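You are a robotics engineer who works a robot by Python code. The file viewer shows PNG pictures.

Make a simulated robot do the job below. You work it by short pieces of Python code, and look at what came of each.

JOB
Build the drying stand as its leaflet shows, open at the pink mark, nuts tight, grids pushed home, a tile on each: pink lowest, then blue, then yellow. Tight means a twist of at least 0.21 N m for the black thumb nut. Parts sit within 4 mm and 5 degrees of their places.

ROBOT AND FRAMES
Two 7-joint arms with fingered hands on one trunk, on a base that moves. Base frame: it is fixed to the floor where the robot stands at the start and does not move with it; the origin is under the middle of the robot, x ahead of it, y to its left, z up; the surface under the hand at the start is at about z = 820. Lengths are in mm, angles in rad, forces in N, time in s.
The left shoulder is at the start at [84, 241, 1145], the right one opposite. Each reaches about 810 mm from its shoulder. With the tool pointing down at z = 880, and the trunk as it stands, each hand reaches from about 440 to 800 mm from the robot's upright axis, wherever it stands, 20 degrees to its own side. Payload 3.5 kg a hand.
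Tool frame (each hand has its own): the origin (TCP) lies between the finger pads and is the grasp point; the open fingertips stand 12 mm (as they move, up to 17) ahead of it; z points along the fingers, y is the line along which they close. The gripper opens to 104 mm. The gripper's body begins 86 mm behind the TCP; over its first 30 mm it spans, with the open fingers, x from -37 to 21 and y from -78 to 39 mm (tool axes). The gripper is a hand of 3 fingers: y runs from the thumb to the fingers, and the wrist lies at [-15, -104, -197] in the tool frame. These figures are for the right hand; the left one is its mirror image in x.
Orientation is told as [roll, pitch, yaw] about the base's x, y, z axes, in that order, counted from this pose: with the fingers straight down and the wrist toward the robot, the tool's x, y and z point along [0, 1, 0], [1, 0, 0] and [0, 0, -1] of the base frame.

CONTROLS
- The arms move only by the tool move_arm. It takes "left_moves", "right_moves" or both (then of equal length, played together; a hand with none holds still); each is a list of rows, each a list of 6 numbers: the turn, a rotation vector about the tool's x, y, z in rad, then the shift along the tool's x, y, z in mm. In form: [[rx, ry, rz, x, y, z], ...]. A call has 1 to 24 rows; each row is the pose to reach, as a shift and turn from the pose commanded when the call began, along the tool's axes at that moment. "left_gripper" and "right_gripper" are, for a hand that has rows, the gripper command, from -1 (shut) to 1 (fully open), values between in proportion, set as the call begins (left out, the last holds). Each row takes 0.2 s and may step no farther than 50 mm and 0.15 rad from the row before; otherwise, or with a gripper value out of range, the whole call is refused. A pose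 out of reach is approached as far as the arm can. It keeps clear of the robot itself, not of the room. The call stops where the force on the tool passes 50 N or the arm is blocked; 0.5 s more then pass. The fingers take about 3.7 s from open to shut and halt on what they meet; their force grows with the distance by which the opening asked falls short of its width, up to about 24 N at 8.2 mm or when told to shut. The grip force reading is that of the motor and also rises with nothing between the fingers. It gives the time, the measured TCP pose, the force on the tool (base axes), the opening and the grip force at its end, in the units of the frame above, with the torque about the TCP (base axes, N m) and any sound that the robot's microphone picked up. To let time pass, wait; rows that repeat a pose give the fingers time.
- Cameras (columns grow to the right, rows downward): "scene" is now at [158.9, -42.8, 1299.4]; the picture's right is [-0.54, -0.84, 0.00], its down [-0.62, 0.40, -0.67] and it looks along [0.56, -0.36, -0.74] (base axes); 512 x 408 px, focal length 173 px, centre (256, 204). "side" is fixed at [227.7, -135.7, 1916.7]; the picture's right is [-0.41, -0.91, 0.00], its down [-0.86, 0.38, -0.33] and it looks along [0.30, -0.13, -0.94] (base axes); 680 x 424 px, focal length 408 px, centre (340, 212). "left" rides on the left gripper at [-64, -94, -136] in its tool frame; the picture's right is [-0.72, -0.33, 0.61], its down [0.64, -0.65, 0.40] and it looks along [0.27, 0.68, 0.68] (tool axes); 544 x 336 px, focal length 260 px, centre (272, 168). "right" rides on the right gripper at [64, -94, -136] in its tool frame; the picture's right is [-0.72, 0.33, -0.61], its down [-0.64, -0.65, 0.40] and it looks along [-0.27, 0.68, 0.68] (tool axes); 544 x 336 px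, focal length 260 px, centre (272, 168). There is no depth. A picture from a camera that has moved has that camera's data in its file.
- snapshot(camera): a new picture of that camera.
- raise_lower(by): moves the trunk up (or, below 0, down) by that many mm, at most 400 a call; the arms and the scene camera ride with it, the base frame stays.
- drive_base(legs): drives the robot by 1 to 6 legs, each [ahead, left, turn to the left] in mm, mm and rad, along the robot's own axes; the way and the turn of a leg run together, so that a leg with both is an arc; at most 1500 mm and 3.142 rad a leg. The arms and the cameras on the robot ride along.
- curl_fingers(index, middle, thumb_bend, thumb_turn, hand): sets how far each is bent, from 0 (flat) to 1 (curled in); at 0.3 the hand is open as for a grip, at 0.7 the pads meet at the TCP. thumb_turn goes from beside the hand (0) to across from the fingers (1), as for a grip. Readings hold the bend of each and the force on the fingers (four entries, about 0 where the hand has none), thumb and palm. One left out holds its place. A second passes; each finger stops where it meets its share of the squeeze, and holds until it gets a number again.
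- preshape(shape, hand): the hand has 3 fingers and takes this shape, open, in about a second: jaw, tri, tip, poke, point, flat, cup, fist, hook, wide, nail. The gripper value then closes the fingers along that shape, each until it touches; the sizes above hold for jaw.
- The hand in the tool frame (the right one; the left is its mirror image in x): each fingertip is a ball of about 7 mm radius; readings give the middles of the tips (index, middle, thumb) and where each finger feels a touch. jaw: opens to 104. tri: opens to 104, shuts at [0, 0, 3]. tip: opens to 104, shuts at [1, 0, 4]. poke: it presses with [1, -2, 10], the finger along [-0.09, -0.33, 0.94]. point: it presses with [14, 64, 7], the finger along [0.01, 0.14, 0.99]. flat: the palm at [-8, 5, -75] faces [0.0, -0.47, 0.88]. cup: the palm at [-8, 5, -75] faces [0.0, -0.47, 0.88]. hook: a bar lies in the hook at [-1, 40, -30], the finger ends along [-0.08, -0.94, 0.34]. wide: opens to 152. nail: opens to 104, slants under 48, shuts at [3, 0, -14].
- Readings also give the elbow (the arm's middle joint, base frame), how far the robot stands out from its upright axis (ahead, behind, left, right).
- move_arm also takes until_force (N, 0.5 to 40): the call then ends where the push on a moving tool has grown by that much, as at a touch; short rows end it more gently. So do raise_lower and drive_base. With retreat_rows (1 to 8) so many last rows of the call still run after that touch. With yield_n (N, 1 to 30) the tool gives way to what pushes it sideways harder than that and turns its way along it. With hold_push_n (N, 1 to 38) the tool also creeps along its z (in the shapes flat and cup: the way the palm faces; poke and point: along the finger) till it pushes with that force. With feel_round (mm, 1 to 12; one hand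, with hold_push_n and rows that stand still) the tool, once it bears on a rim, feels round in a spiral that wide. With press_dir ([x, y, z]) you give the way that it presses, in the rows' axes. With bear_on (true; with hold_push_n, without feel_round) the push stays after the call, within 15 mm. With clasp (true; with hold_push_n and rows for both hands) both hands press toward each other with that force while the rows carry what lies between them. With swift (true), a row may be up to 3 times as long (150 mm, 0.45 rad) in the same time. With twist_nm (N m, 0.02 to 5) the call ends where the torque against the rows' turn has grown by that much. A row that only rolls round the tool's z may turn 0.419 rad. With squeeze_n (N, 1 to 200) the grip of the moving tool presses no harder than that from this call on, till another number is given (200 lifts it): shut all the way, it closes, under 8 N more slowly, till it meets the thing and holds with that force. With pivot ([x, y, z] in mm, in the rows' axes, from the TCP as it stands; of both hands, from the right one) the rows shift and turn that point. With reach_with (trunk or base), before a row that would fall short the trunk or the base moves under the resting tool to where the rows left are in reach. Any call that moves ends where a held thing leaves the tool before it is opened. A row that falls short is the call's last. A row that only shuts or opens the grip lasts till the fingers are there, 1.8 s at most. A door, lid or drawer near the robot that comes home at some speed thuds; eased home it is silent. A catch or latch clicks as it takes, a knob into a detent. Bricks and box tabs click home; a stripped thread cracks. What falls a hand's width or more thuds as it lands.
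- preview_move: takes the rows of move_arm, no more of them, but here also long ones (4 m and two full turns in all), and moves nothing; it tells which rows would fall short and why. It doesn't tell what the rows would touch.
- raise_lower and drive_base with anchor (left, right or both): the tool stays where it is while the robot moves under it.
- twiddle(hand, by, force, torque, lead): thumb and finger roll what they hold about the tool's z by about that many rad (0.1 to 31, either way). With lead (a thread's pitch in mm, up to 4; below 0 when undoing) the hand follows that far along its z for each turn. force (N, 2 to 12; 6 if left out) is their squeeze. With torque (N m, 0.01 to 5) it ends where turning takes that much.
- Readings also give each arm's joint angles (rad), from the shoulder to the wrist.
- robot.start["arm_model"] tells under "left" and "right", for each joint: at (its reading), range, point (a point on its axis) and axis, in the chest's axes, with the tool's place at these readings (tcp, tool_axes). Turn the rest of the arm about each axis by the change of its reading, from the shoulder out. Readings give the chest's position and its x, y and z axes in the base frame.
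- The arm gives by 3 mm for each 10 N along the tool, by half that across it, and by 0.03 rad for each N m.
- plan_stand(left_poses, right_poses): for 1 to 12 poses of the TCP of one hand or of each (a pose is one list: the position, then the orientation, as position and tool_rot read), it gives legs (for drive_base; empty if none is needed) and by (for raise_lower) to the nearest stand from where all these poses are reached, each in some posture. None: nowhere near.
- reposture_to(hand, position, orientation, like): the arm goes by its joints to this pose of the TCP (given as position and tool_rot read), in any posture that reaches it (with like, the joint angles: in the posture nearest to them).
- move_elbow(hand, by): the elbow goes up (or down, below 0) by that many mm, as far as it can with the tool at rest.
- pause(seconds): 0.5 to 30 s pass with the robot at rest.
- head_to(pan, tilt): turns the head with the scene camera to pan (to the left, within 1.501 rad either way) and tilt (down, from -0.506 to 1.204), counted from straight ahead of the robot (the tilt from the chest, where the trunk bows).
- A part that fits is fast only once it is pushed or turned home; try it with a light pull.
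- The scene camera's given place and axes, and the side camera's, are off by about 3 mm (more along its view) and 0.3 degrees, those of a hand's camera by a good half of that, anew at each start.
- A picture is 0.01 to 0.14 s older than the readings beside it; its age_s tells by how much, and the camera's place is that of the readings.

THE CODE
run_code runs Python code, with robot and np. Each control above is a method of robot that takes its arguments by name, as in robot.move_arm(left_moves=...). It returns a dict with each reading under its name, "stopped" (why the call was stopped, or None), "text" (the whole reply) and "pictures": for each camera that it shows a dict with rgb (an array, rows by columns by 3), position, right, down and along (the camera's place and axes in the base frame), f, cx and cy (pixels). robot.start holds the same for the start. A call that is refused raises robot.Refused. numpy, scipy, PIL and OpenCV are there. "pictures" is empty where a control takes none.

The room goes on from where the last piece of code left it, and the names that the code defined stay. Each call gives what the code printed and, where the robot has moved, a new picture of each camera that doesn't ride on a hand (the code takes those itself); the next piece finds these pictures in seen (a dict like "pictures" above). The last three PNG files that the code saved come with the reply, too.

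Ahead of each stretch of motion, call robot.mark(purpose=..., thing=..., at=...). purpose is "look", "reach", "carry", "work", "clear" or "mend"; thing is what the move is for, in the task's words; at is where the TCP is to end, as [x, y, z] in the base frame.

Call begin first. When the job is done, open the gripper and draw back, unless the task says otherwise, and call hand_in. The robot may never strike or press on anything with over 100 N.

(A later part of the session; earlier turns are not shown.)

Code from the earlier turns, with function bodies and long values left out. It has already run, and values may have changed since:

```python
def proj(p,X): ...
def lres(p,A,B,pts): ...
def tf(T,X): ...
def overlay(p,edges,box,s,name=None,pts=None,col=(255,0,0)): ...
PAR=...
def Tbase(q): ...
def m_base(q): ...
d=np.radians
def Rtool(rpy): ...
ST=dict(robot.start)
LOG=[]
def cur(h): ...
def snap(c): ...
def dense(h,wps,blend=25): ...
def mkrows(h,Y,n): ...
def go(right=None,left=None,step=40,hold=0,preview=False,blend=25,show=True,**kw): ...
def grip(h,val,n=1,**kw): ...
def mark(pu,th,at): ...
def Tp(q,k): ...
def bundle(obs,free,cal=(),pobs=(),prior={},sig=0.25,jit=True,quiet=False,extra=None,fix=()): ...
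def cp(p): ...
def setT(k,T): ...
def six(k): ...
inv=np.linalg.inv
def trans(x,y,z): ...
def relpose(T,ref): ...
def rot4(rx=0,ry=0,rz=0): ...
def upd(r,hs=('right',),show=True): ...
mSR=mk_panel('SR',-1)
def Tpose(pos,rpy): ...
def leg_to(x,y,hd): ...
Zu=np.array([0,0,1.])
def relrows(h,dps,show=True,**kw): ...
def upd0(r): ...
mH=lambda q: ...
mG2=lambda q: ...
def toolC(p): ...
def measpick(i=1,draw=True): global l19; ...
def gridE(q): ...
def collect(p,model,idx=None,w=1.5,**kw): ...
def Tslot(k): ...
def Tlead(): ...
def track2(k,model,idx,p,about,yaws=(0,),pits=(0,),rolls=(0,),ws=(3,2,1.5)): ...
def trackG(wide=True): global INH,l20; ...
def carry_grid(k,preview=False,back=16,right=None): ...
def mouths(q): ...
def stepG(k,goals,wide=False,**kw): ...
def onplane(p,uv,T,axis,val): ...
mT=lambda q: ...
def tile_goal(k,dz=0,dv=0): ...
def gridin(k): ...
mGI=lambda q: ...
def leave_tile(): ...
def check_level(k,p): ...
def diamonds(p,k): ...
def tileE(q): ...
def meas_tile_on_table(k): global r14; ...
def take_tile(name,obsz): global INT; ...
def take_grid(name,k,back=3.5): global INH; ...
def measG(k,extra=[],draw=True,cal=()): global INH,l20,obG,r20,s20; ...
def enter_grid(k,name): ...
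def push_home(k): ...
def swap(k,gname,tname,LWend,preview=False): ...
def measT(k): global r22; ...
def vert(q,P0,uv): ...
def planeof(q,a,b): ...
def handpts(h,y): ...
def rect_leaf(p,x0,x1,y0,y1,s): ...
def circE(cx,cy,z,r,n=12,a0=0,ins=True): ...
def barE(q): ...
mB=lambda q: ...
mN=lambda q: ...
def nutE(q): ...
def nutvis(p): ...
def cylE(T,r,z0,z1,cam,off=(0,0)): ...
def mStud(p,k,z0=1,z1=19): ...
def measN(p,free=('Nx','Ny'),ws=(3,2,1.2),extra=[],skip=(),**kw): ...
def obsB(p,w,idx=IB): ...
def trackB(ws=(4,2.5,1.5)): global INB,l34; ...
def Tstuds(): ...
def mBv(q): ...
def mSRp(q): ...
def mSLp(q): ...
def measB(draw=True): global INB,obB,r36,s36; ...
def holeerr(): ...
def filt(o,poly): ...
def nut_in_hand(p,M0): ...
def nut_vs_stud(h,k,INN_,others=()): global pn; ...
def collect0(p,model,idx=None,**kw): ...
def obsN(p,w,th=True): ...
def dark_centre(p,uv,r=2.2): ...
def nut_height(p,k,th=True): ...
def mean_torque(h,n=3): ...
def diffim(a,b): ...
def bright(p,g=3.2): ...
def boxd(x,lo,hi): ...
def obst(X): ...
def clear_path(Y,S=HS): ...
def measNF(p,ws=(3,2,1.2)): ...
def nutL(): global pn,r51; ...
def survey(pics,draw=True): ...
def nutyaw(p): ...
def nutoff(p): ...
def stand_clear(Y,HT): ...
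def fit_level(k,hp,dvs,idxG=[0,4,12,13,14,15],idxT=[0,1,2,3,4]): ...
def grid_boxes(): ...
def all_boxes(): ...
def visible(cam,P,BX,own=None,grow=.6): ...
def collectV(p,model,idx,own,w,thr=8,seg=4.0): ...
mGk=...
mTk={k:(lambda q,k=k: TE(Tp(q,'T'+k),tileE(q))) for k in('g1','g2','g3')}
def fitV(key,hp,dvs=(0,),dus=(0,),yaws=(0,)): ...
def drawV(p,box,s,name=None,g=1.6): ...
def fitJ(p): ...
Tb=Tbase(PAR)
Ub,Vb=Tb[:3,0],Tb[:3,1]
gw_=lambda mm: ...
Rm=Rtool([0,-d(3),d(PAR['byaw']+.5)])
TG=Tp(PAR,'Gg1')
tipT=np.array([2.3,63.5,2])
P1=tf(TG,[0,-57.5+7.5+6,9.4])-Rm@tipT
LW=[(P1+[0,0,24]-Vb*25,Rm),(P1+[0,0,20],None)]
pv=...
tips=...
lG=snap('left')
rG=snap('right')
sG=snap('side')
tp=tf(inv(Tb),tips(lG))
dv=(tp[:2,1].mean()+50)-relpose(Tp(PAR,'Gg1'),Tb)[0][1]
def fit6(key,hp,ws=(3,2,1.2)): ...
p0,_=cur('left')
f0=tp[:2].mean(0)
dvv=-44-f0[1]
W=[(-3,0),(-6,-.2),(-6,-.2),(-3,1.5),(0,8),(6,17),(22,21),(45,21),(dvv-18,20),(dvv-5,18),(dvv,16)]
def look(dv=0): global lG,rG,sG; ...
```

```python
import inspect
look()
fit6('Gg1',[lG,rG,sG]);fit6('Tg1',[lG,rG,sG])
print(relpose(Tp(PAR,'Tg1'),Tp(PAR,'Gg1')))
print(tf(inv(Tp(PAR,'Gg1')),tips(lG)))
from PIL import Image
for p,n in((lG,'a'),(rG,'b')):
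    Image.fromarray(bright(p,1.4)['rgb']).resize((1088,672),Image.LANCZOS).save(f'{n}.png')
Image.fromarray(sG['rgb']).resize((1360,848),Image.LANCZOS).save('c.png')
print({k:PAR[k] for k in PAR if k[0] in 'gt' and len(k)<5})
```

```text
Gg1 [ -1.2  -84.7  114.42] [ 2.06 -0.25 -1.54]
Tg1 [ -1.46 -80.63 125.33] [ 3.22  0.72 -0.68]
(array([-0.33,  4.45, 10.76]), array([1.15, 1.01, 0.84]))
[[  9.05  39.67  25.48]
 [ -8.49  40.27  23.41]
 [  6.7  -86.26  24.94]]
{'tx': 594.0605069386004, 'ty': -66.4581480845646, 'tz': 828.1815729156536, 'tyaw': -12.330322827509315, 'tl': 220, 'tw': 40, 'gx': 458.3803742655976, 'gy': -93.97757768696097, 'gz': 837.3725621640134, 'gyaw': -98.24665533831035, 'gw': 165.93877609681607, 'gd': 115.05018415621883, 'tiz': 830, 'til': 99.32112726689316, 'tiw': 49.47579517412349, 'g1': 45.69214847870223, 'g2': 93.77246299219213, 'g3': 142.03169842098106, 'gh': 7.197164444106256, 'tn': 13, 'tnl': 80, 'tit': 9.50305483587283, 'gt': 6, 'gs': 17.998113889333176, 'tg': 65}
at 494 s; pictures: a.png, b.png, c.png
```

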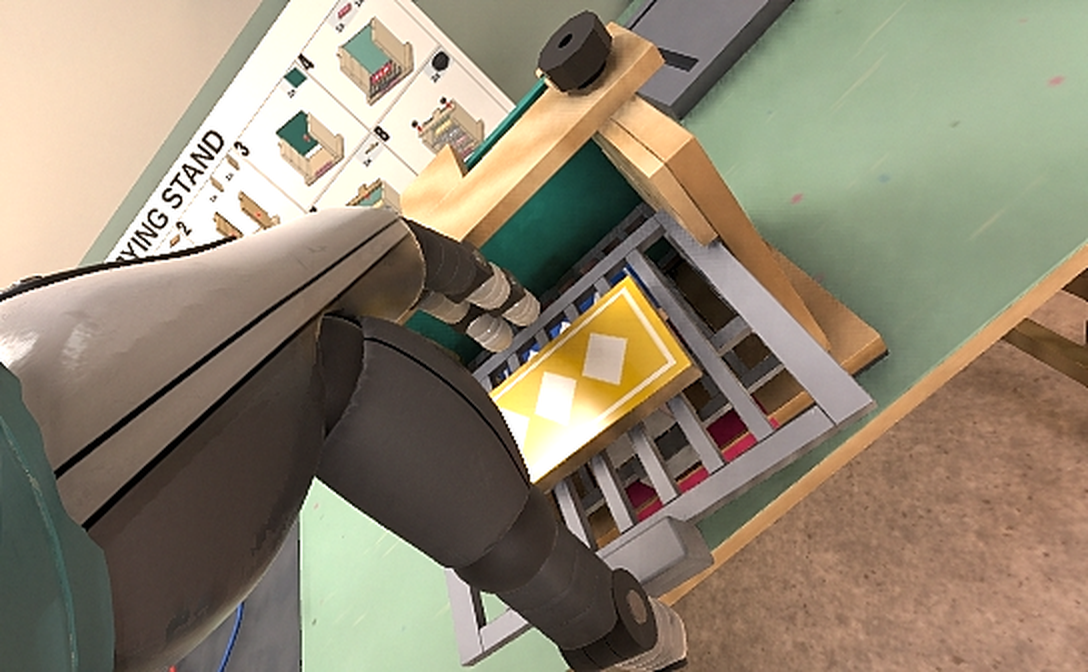

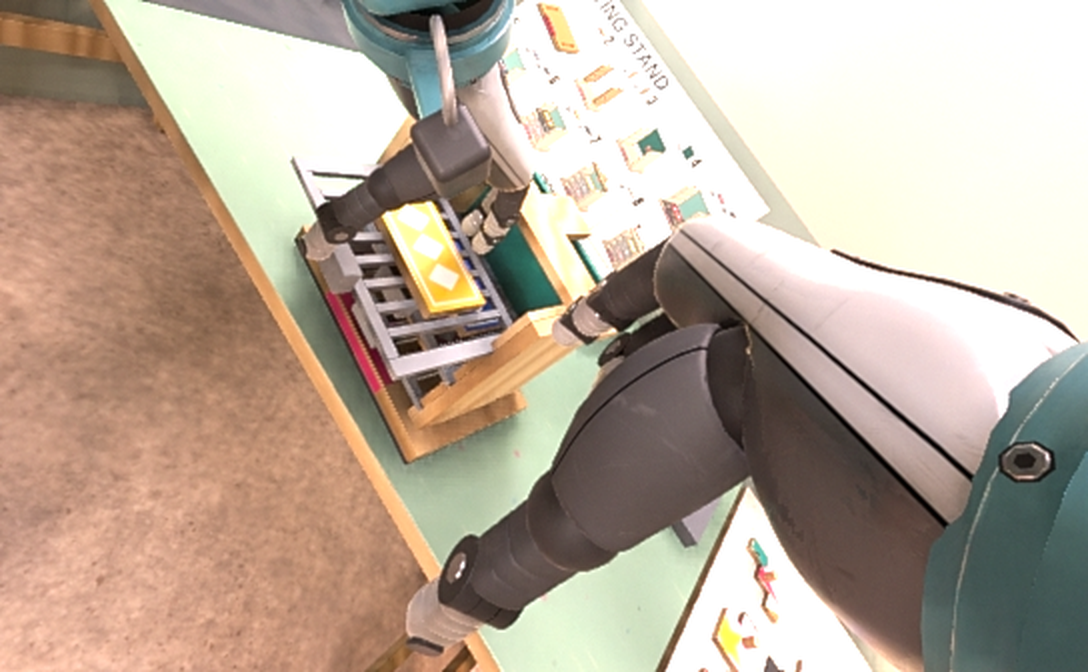

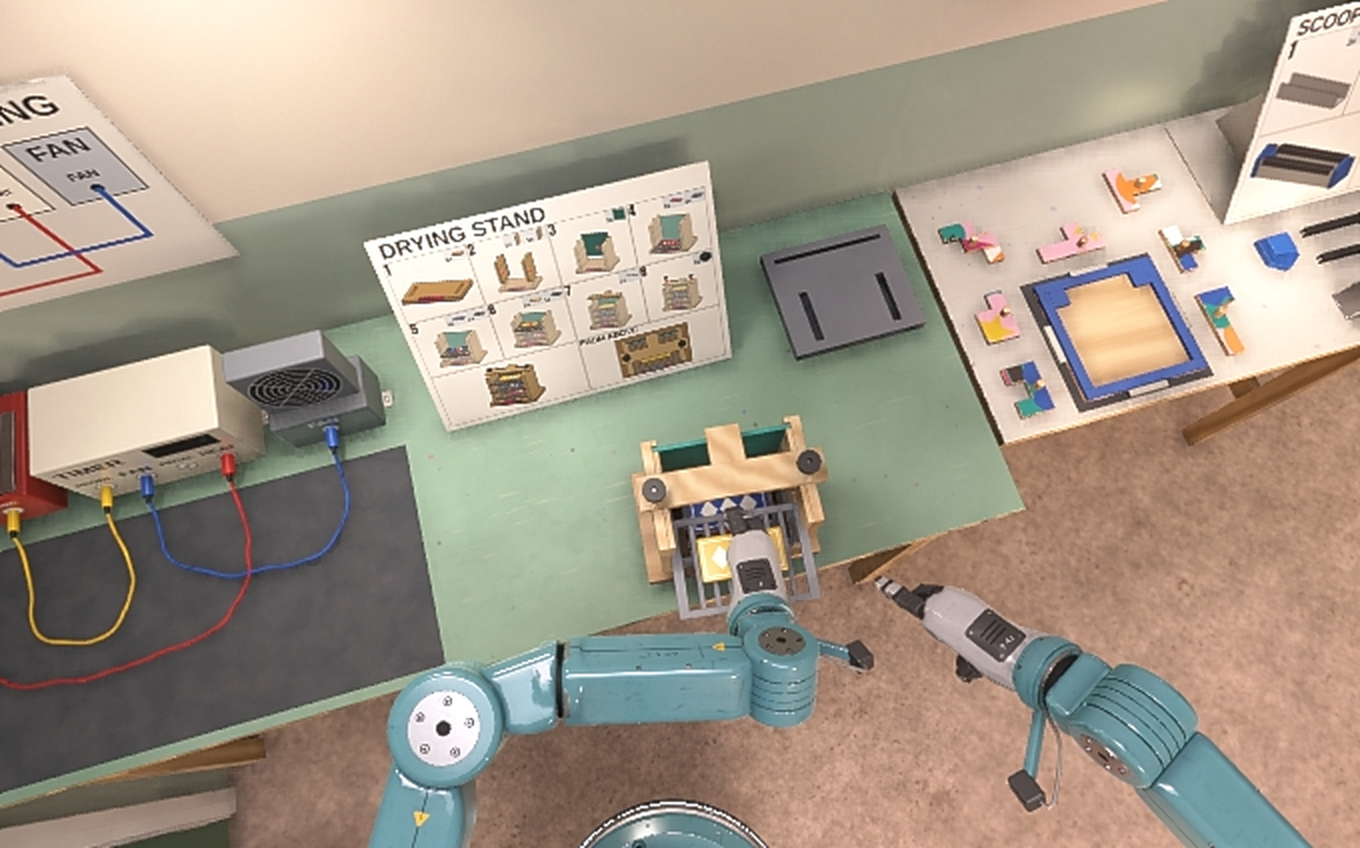

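```python
p0,R0=cur('left')
dp=-Zu*16.0+Vb*1.8
mark('mend','yellow tile',p0+dp)
relrows('left',[dp*s for s in (0.3,0.6,0.85,1.0)],until_force=2)
look()
fit6('Gg1',[lG,rG,sG]);fit6('Tg1',[lG,rG,sG])
print(relpose(Tp(PAR,'Tg1'),Tp(PAR,'Gg1')))
print(tf(inv(Tp(PAR,'Gg1')),tips(lG)))
for p,n in((lG,'a'),(rG,'b')):
    Image.fromarray(bright(p,1.2)['rgb']).resize((1088,672),Image.LANCZOS).save(f'{n}.png')
```

```text
t 494.9 stopped: None {}
left [324.6, -268.9, 964.4] [  0.11  -3.04 -13.75] F [-0.7, -0.2, -0.4] T [-0.04, -0.01, 0.01] gap 113.6 grip 0.0 ff [0.0, 0.1, 0.0, 0.1, 0.0, 0.0] q [ 1.85 -0.01 -1.66  1.46  1.   -1.61  1.74]
Gg1 [ -1.15 -83.36 114.46] [ 3.54 -0.56 -1.77]
Tg1 [ -1.31 -79.76 124.71] [ 3.17 -0.45 -0.97]
(array([-0.18,  4.22, 10.  ]), array([-0.37,  0.13,  0.8 ]))
[[  8.68  39.62   7.6 ]
 [ -8.88  40.13   5.61]
 [  6.59 -86.29  10.21]]
at 495 s; pictures: scene, side, a.png, b.png
```

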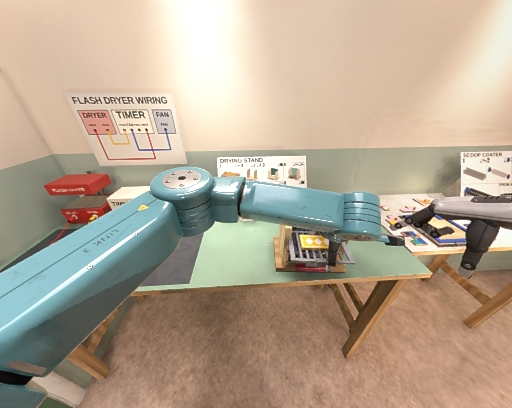

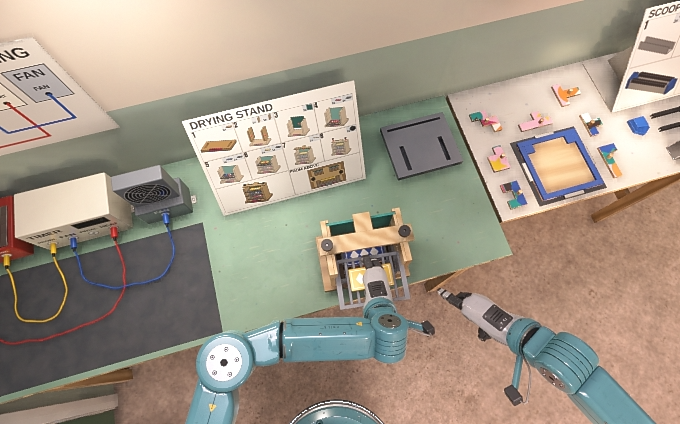

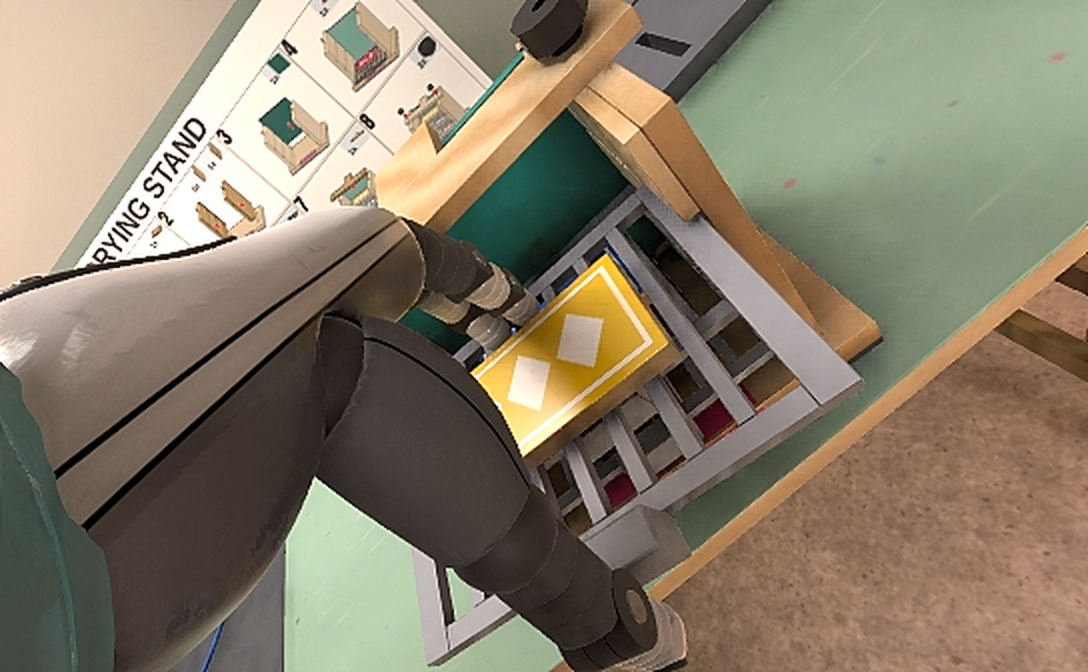

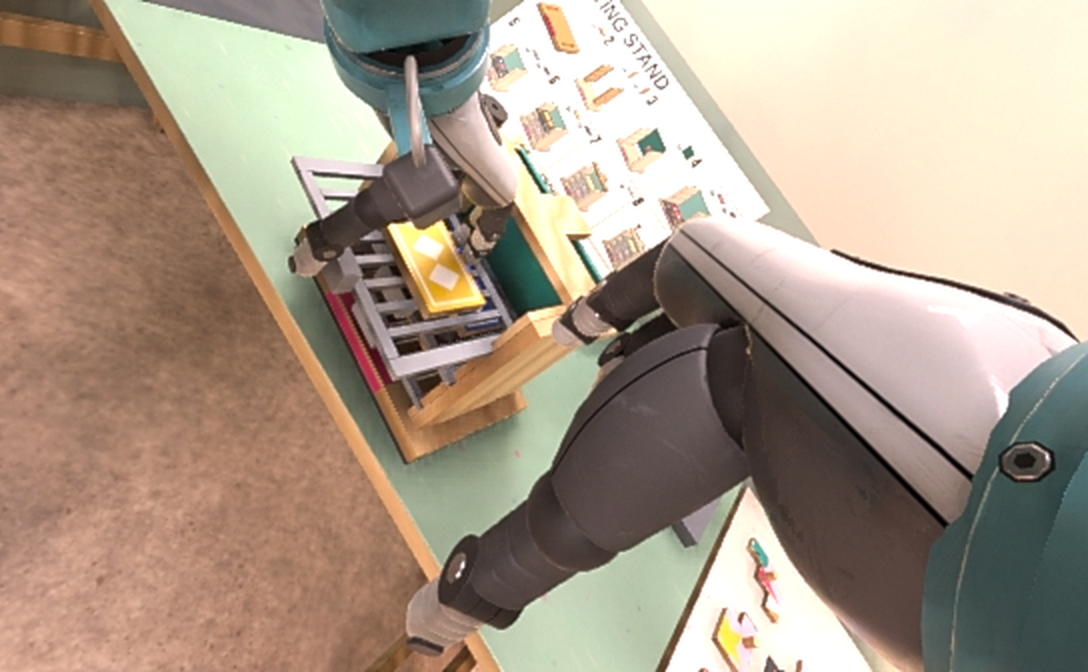

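```python
seen_=set()
for r in LOG:
    for h in('left','right'):
        if h+'_fingertips' not in r: continue
        g=r[h+'_finger_gap']
        if g>75:
            T=np.eye(4);T[:3,:3]=Rtool(r[h+'_tool_rot']);T[:3,3]=r[h+'_position']
            key=(h,round(g))
            if key in seen_: continue
            seen_.add(key)
            print(r['time'],h,g,np.round(r[h+'_fingertips'],1).tolist())
```

```text
2.7 left 103.7 [[-5.2, 57.9, 3.1], [10.7, 58.9, 4.0], [1.0, -59.0, 2.2]]
2.7 right 103.5 [[5.8, 57.5, 3.4], [-11.1, 58.5, 4.4], [0.5, -58.8, 1.9]]
10.1 right 103.3 [[5.8, 57.5, 3.4], [-11.1, 58.5, 4.4], [0.5, -58.8, 1.9]]
216.9 right 93.4 [[2.1, 58.3, 3.0], [-8.7, -3.1, -42.5], [0.2, -57.2, 2.1]]
220.2 left 95.4 [[-6.0, 56.9, 2.6], [10.3, 55.8, 4.1], [-0.4, -56.6, 2.6]]
230.7 left 79.1 [[-6.3, 46.2, 4.2], [11.3, 47.1, 4.0], [0.5, -49.4, 2.5]]
236.1 left 79.6 [[-6.3, 46.2, 4.2], [12.2, 47.1, 4.5], [0.5, -49.4, 2.5]]
241.8 left 94.3 [[-6.6, 55.0, 3.6], [11.3, 56.1, 4.6], [0.6, -54.7, 3.3]]
347.3 right 95.5 [[5.0, 58.4, 2.9], [-10.8, 55.1, 4.2], [0.2, -59.1, 2.1]]
363.9 left 148.6 [[-6.1, 82.1, -13.2], [10.8, 79.6, -10.5], [-1.1, -83.0, -14.0]]
368.0 left 151.6 [[-6.5, 83.3, -13.5], [10.6, 83.7, -13.5], [0.5, -84.3, -15.2]]
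452.0 right 92.0 [[0.4, 59.3, 2.0], [-9.9, -3.8, -43.1], [1.9, -57.5, 1.8]]
480.7 left 100.1 [[-1.3, 54.4, 4.4], [9.5, -3.2, -46.6], [0.5, -60.0, 1.7]]
483.3 left 150.7 [[-6.2, 82.3, -14.1], [10.8, 77.3, -10.1], [-0.4, -83.0, -13.5]]
486.3 left 113.4 [[-6.3, 62.5, 0.7], [10.9, 62.6, 1.6], [-0.1, -63.4, -1.2]]
490.8 left 112.3 [[-5.9, 64.3, 0.1], [11.3, 64.4, 2.6], [-0.1, -63.4, -1.2]]
493.6 left 113.6 [[-6.3, 62.4, 0.0], [11.2, 63.5, 2.2], [-0.1, -63.4, -1.2]]
at 495 s; pictures: none, as the robot has not moved
```

```python
p0,R0=cur('left')
dp=Zu*2.5
mark('mend','yellow tile',p0+dp)
relrows('left',[dp*s for s in (0.6,1.0,1.0)],left_gripper=gw_(94.5))
look()
T_=Tp(PAR,'Tg1');T_[:3,3]-=Vb*4.5;setT('Tg1',T_)
fit6('Gg1',[lG,rG,sG]);fit6('Tg1',[lG,rG,sG])
print(relpose(Tp(PAR,'Tg1'),Tp(PAR,'Gg1')))
print(tf(inv(Tp(PAR,'Gg1')),tips(lG)),ST['left_fingertips'])
drawV(lG,(200,80,460,336),4,'a.png',1.3)
Image.fromarray(bright(rG,1.0)['rgb']).resize((1088,672),Image.LANCZOS).save('b.png')
```

```text
t 496.7 stopped: None {'left_touch': [None, None, [-0.5, -46.0, -5.4]]}
left [326.0, -268.0, 965.4] [  0.06  -2.92 -13.69] F [-1.3, -0.9, -0.2] T [0.01, 0.0, 0.02] gap 95.0 grip 0.1 ff [0.0, 0.1, 0.1, 0.0, 0.9, 0.0] q [ 1.86 -0.01 -1.66  1.45  1.   -1.61  1.73]
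Gg1 [ -1.42 -82.25 116.32] [ 3.51  1.22 -0.51]
Tg1 [ -1.9  -83.75 125.14] [ 2.75  0.49 -1.74]
(array([-0.66, -0.96,  8.88]), array([-0.74, -0.77, -1.22]))
[[  8.39  30.72   5.03]
 [ -7.61  30.63   4.93]
 [  4.22 -76.13   6.68]] [[-5.6, 53.3, 3.9], [10.4, 53.4, 3.7], [-0.2, -53.5, 3.4]]
at 497 s; pictures: scene, side, a.png, b.png
```

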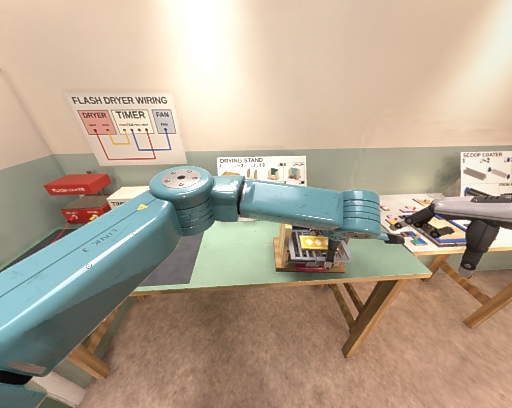

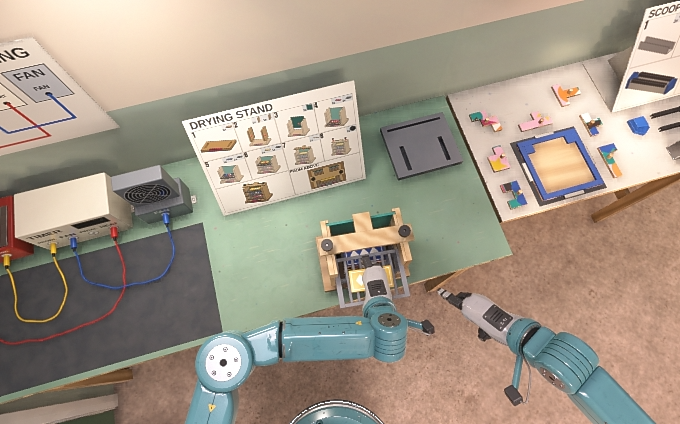

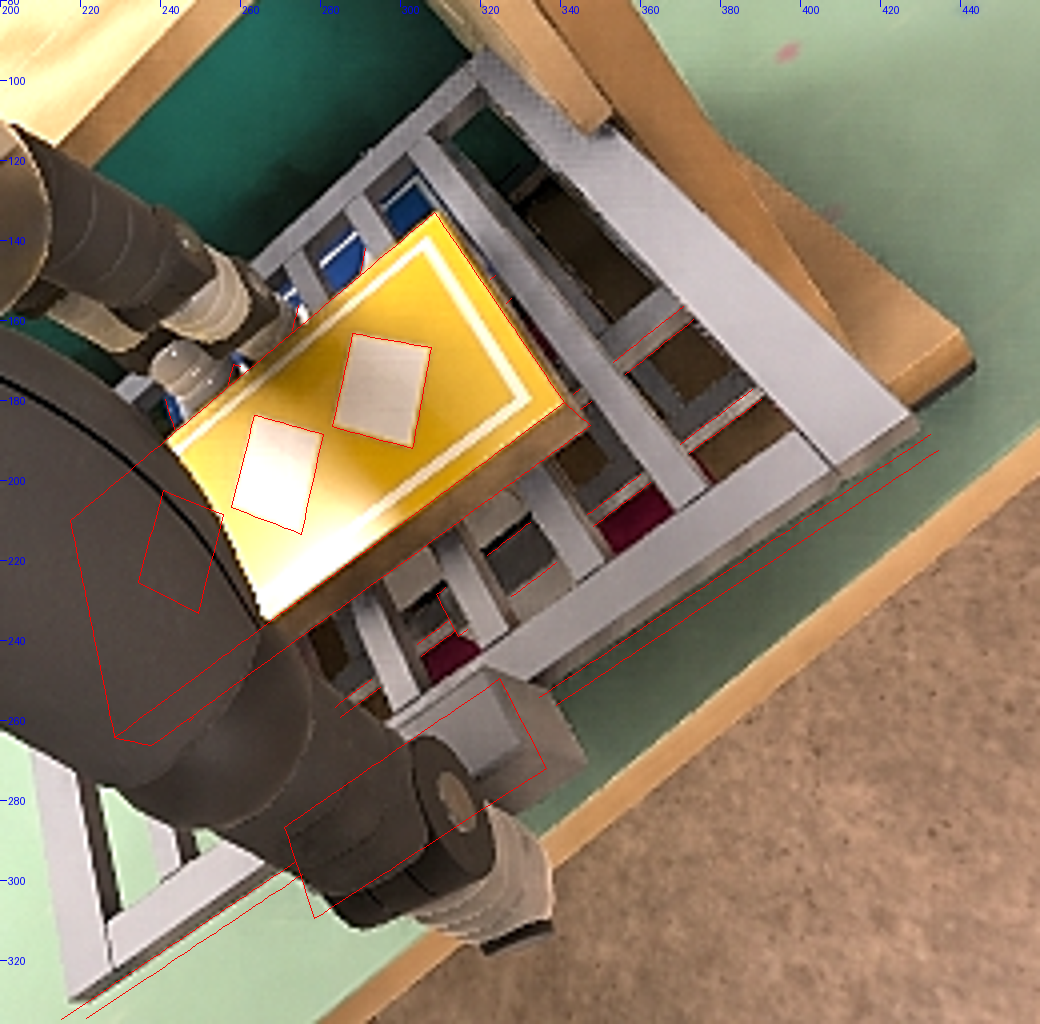

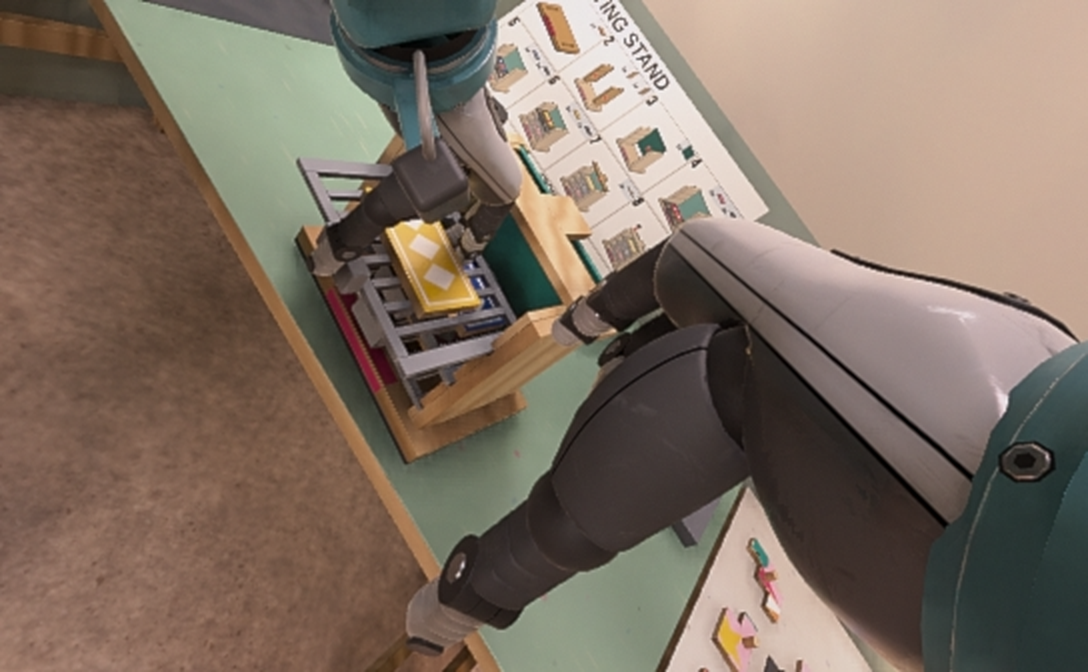

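```python
def score(key,hp):
    j=3+(key[0]=='T');model,idx=(mGk['g1'],[0,1,4,12,13,15,16,20,21,22,23,24,25,26,27,28,31]) if key[0]=='G' else (mTk['g1'],[0,1,2,3,4,8,10]+list(range(12,24)))
    Em=model(PAR);ob=[collectV(p,model,idx,j,1.0) for p in hp]
    return [int(sum((np.abs(lres(cp(o[0]),*Em[i],e))<0.35).sum() for i,e in o[2])) for o in ob]
def fitG(hp,vs):
    res=[]
    for v in vs:
        setT('Gg1',Tb@trans(-1.2,v,114.6)@rot4(rx=2.2)@rot4(rz=-1))
        fit6('Gg1',hp,ws=(2.5,1.5,1.0));s=score('Gg1',hp);print('   ',v,s);res.append((sum(s),Tp(PAR,'Gg1')))
    res.sort(key=lambda x:-x[0]);setT('Gg1',res[0][1])
fitG([lG,rG,sG],(-82,-80,-78,-76,-74))
print(relpose(Tp(PAR,'Tg1'),Tp(PAR,'Gg1')))
print(tf(inv(Tp(PAR,'Gg1')),tips(lG)))
overlay(bright(lG,1.3),mGk['g1'](PAR)+mTk['g1'](PAR)[:4],(200,80,460,336),4,'a.png')
overlay(bright(rG,1.3),mGk['g1'](PAR)+mTk['g1'](PAR)[:4],(135,65,275,205),7,'b.png');
```

```text
Gg1 [ -1.47 -79.55 115.48] [ 2.86  0.34 -0.53]
    -82 [130, 154, 136]
Gg1 [ -1.48 -79.16 115.1 ] [ 2.79  0.05 -0.48]
    -80 [154, 135, 129]
Gg1 [ -1.49 -79.17 115.06] [ 2.72  0.03 -0.49]
    -78 [156, 134, 129]
Gg1 [ -1.4  -77.25 116.58] [ 2.58  1.04 -0.41]
    -76 [102, 109, 106]
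Gg1 [ -1.37 -74.11 116.53] [ 3.19  1.11 -0.64]
    -74 [93, 95, 108]
(array([-0.46, -3.72,  9.85]), array([-0.1 ,  0.12, -1.22]))
[[  8.54  28.     6.22]
 [ -7.46  27.92   6.37]
 [  4.39 -78.85   6.74]]
at 497 s; pictures: a.png, b.png
```

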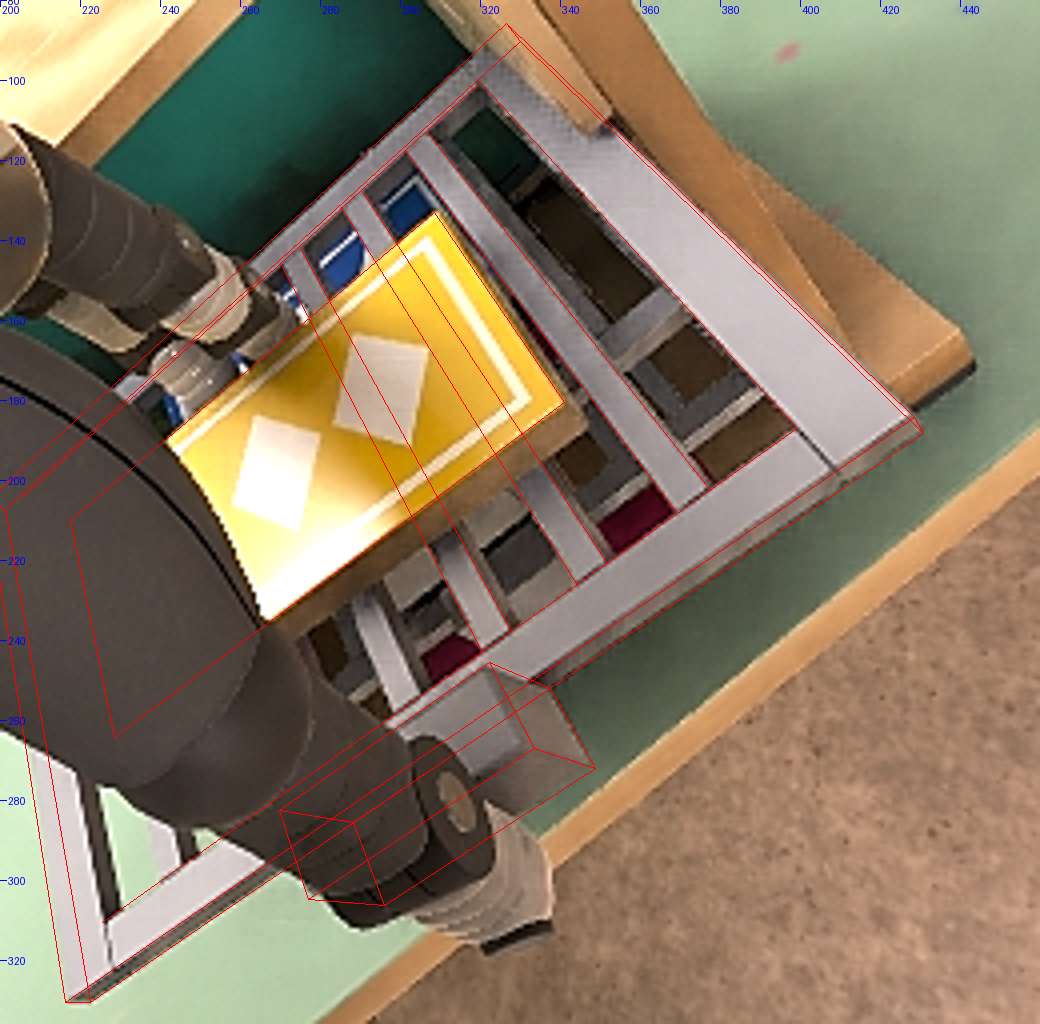

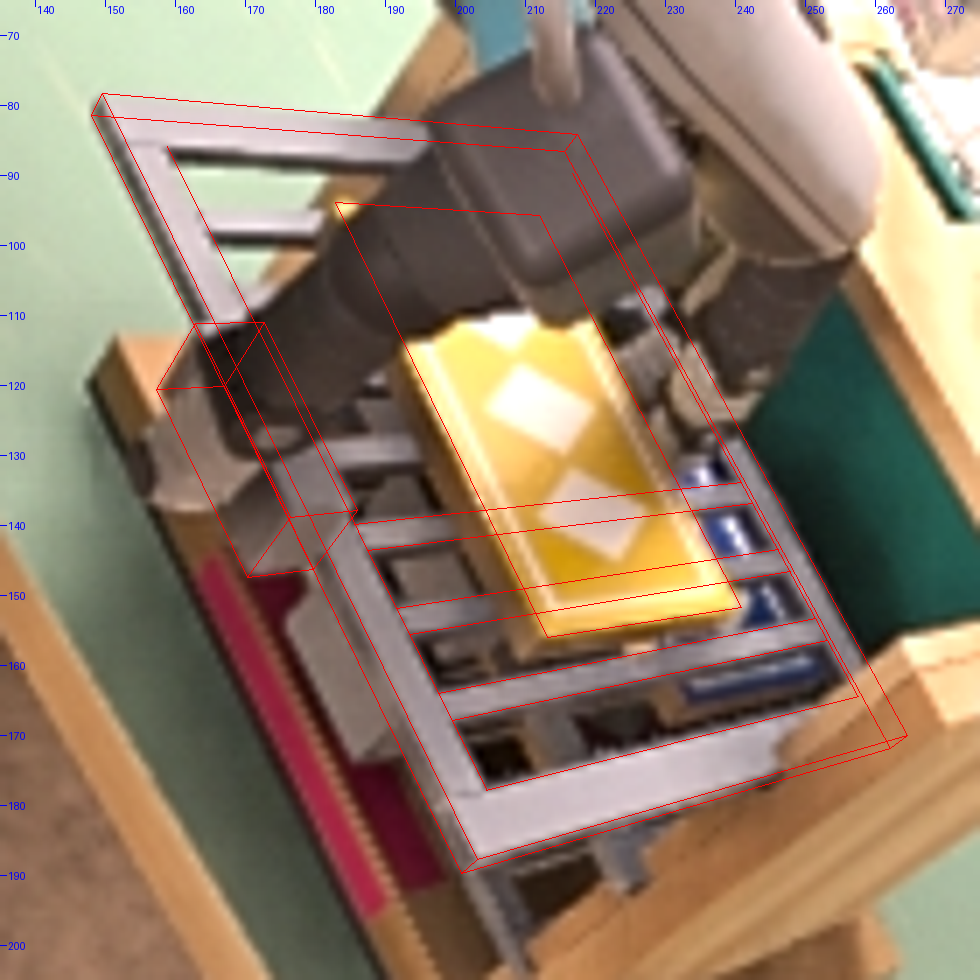

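```python
p0,R0=cur('left')
Gf=Tp(PAR,'Gg1').copy()
yawS=np.degrees(np.arctan2(Vb[1],Vb[0]));print(yawS)
Rp=lambda deg,yw=0: Rtool(np.radians([0,-deg,yawS+yw]))
ft=np.array([2.4,57.3,3.3])
def wp(F,deg): R=Rp(deg);return (np.array(F,float)-R@ft,R)
g=lambda x,y,z: tf(Gf,np.array([[x,y,z]],float))[0]
W=[(p0+Zu*17,R0),wp(g(1.5,-41.5,26),20),wp(g(1.5,-41.5,10.5),20)]
print([np.round(w[0],1) for w in W])
Y=dense('left',W,9)
print(type(Y),len(Y),Y[0])
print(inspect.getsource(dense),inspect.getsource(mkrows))
go(left=W,step=14,blend=9,preview=True)
```

```text
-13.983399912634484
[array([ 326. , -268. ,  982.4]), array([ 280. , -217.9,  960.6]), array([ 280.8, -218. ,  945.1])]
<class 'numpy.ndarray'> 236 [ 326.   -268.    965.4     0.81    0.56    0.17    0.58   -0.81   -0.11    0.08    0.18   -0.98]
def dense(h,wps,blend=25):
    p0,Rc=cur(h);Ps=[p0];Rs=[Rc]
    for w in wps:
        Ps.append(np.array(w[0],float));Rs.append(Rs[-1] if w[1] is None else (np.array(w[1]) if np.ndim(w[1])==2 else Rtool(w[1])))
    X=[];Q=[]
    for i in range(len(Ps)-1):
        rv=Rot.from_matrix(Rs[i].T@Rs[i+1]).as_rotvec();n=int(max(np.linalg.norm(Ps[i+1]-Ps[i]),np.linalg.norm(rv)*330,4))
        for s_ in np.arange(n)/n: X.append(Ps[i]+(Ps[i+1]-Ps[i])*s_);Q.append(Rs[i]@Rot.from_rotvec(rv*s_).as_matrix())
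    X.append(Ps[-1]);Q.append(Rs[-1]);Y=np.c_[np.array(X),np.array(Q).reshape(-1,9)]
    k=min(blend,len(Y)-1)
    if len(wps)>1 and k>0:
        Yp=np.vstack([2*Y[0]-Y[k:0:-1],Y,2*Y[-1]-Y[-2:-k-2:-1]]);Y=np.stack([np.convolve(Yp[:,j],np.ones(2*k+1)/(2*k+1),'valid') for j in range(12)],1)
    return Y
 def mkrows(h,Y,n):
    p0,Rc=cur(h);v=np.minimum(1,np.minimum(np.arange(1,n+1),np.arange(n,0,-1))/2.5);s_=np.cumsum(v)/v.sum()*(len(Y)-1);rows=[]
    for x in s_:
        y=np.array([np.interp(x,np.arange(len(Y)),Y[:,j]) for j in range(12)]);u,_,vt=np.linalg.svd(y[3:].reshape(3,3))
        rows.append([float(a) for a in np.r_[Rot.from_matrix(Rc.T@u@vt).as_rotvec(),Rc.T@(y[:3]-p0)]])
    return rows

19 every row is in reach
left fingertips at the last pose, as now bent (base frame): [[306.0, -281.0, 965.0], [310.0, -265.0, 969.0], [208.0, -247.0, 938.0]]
at 497 s; pictures: scene, side
```

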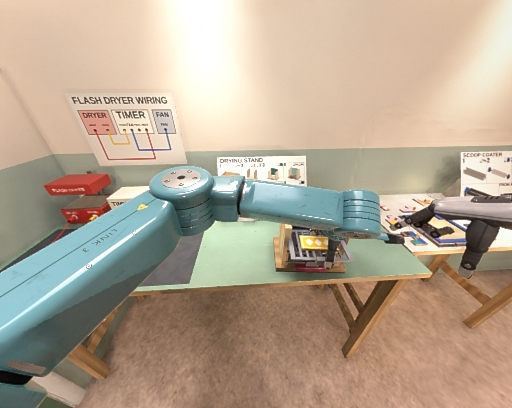

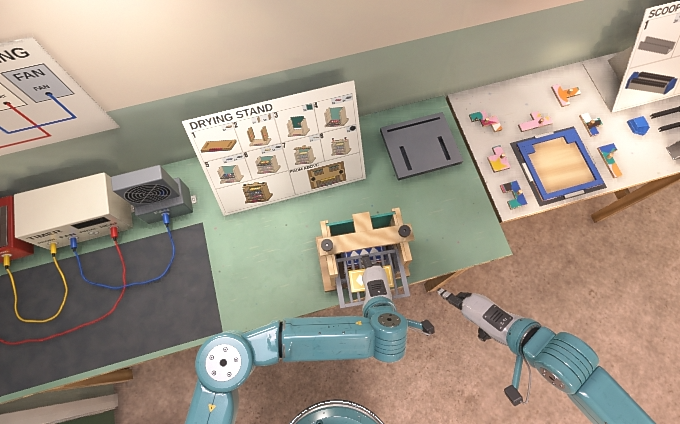

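```python
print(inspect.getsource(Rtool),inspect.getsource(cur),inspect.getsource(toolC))
R0=np.array([[0,1,0],[1,0,0],[0,0,-1]],float)
# which globals do the helpers use?
import types
used=set()
def names(co):
    s=set(co.co_names)
    for c in co.co_consts:
        if isinstance(c,types.CodeType): s|=names(c)
    return s
mine={'f','p','n','p0','R0','dp','r','h','g','T','key','seen_','T_','score','fitG','Gf','yawS','Rp','ft','wp','W','Y'}
for k_,v_ in list(globals().items()):
    if isinstance(v_,types.FunctionType) and v_.__globals__ is globals():
        u_=names(v_.__code__)&mine
        if u_: print(k_,u_)
print(cur('left'))
```

```text
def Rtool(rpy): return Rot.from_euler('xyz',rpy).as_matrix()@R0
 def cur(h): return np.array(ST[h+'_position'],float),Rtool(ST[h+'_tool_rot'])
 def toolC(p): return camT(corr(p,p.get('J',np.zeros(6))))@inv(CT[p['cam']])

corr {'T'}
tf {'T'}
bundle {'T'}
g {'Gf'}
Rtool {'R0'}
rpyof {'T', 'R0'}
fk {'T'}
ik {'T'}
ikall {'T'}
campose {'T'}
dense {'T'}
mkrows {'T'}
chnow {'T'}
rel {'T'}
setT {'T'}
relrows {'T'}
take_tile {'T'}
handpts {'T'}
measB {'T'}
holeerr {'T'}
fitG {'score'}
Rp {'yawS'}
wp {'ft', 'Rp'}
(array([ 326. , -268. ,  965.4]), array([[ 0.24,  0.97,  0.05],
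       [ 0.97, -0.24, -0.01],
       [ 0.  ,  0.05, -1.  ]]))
at 497 s; pictures: none, as the robot has not moved
```

```python
p0,Rc0=cur('left')
W=[(p0+Zu*17,Rc0),wp(g(1.5,-41.5,26),20),wp(g(1.5,-41.5,10.0),20)]
print([np.round(w[0],1) for w in W])
Y=dense('left',W,9)
tp=np.array([[-5.6,57.3,3.3],[10.6,57.6,3.6],[0,-57.5,2.2]])
for y in Y[::8].tolist()+[Y[-1].tolist()]:
    y=np.array(y);P=y[:3]+tp@y[3:].reshape(3,3).T
    print(np.round(tf(inv(Gf),P),1).tolist())
go(left=W,step=14,blend=9,preview=True)
```

```text
[array([ 326. , -268. ,  982.4]), array([ 256.4, -251.4,  964.2]), array([ 257.2, -251.6,  948.2])]
[[7.9, 31.7, 6.7], [-8.3, 31.8, 6.4], [3.9, -83.2, 7.7]]
[[7.8, 32.1, 14.7], [-8.4, 32.2, 14.3], [3.9, -82.8, 15.7]]
[[7.8, 31.0, 20.9], [-8.4, 31.1, 20.5], [3.9, -83.8, 21.2]]
[[7.9, 27.3, 23.7], [-8.3, 27.4, 23.4], [3.9, -87.5, 22.2]]
[[8.0, 21.6, 24.1], [-8.2, 21.6, 23.7], [4.0, -93.2, 19.8]]
[[8.2, 15.6, 24.3], [-8.0, 15.7, 23.9], [4.1, -99.0, 17.2]]
[[8.3, 9.7, 24.5], [-7.9, 9.8, 24.1], [4.2, -104.7, 14.6]]
[[8.5, 3.7, 24.7], [-7.8, 3.8, 24.3], [4.3, -110.4, 12.0]]
[[8.6, -2.3, 24.9], [-7.6, -2.2, 24.5], [4.4, -116.1, 9.5]]
[[8.7, -8.3, 25.1], [-7.5, -8.2, 24.8], [4.5, -121.7, 6.9]]
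[[8.9, -14.4, 25.3], [-7.3, -14.3, 24.9], [4.7, -127.4, 4.3]]
[[9.0, -20.5, 25.5], [-7.2, -20.4, 25.1], [4.8, -132.9, 1.8]]
[[9.2, -26.7, 25.6], [-7.0, -26.5, 25.3], [4.9, -138.5, -0.8]]
[[9.3, -32.9, 25.8], [-6.9, -32.7, 25.5], [5.0, -144.0, -3.3]]
[[9.4, -38.2, 24.9], [-6.8, -38.0, 24.6], [5.1, -148.7, -6.6]]
[[9.5, -41.0, 20.5], [-6.7, -40.8, 20.2], [5.1, -151.1, -12.1]]
[[9.5, -41.4, 13.0], [-6.7, -41.2, 12.8], [5.1, -151.5, -19.8]]
[[9.5, -41.4, 10.0], [-6.7, -41.2, 9.8], [5.1, -151.5, -22.8]]
11 every row is in reach
left fingertips at the last pose, as now bent (base frame): [[306.0, -270.0, 964.0], [310.0, -254.0, 964.0], [209.0, -240.0, 928.0]]
at 497 s; pictures: scene, side
```

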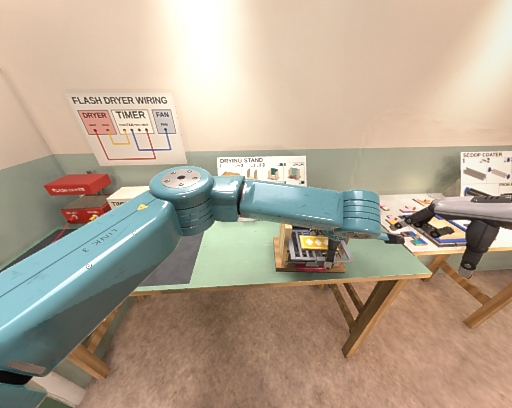

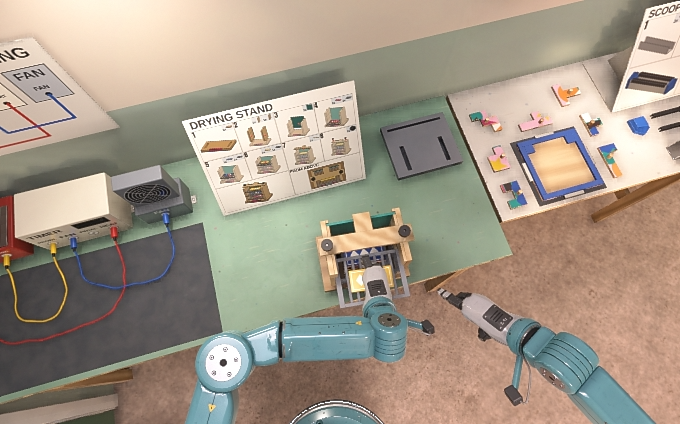

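```python
W=[(p0+Zu*19,Rc0),wp(g(1.5,-42,28),20),wp(g(1.5,-42,10.0),20)]
mark('mend','yellow tile',W[-1][0])
r_=grip('left',gw_(104))
print(ST['left_fingertips'],ST.get('left_touch'))
if r_['stopped'] is None and ST['left_finger_gap']>99:
    go(left=W,step=12,blend=8)
look()
fit6('Gg1',[lG,rG,sG],ws=(2,1.5,1));fit6('Tg1',[lG,rG,sG],ws=(2,1.5,1));print(score('Gg1',[lG,rG,sG]),score('Tg1',[lG,rG,sG]))
print(relpose(Tp(PAR,'Tg1'),Tp(PAR,'Gg1')))
print(tf(inv(Tp(PAR,'Gg1')),tips(lG)),ST['left_fingertips'])
overlay(bright(lG,1.3),mGk['g1'](PAR)+mTk['g1'](PAR)[:4],(170,20,430,240),4,'a.png')
overlay(bright(rG,1.3),mGk['g1'](PAR)+mTk['g1'](PAR)[:4],(135,65,275,205),7,'b.png');
```

```text
t 498.1 stopped: None {'left_mean force': [0.08, -0.01, 0.08], 'right_mean force': [-0.13, 0.16, 0.08]}
left [326.7, -269.1, 965.9] [  0.06  -3.15 -13.81] F [0.0, -1.1, 0.2] T [0.0, -0.07, -0.02] gap 100.8 grip 0.0 ff [0.0, 0.0, 0.0, 0.0, 0.0, 0.1] q [ 1.86 -0.01 -1.66  1.45  1.   -1.61  1.73]
[[-5.6, 53.3, 3.9], [10.6, 59.3, 3.9], [-0.3, -60.3, 1.1]] [None, None, [-0.5, -46.0, -5.4]]
t 501.2 stopped: None {}
left [255.8, -251.7, 948.4] [  0.06 -19.71 -13.75] F [0.1, -0.8, 0.2] T [0.01, 0.0, -0.01] gap 100.5 grip 0.0 ff [0.0, 0.0, 0.0, 0.0, 0.0, 0.0] q [ 1.72 -0.12 -1.7   1.75  0.65 -1.96  2.  ]
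Gg1 [ -1.43 -79.7  115.26] [ 2.28  0.28 -0.54]
Tg1 [ -1.6  -84.64 125.21] [ 2.83  0.68 -2.47]
[94, 139, 158] [44, 97, 133]
(array([-0.17, -4.54, 10.14]), array([ 0.56,  0.36, -1.94]))
[[   9.45  -45.51    8.95]
 [  -6.7   -42.25    9.79]
 [   5.94 -157.    -23.42]] [[-5.5, 55.7, 3.7], [10.6, 59.3, 3.9], [-0.3, -60.3, 1.1]]
at 501 s; pictures: scene, side, a.png, b.png
```

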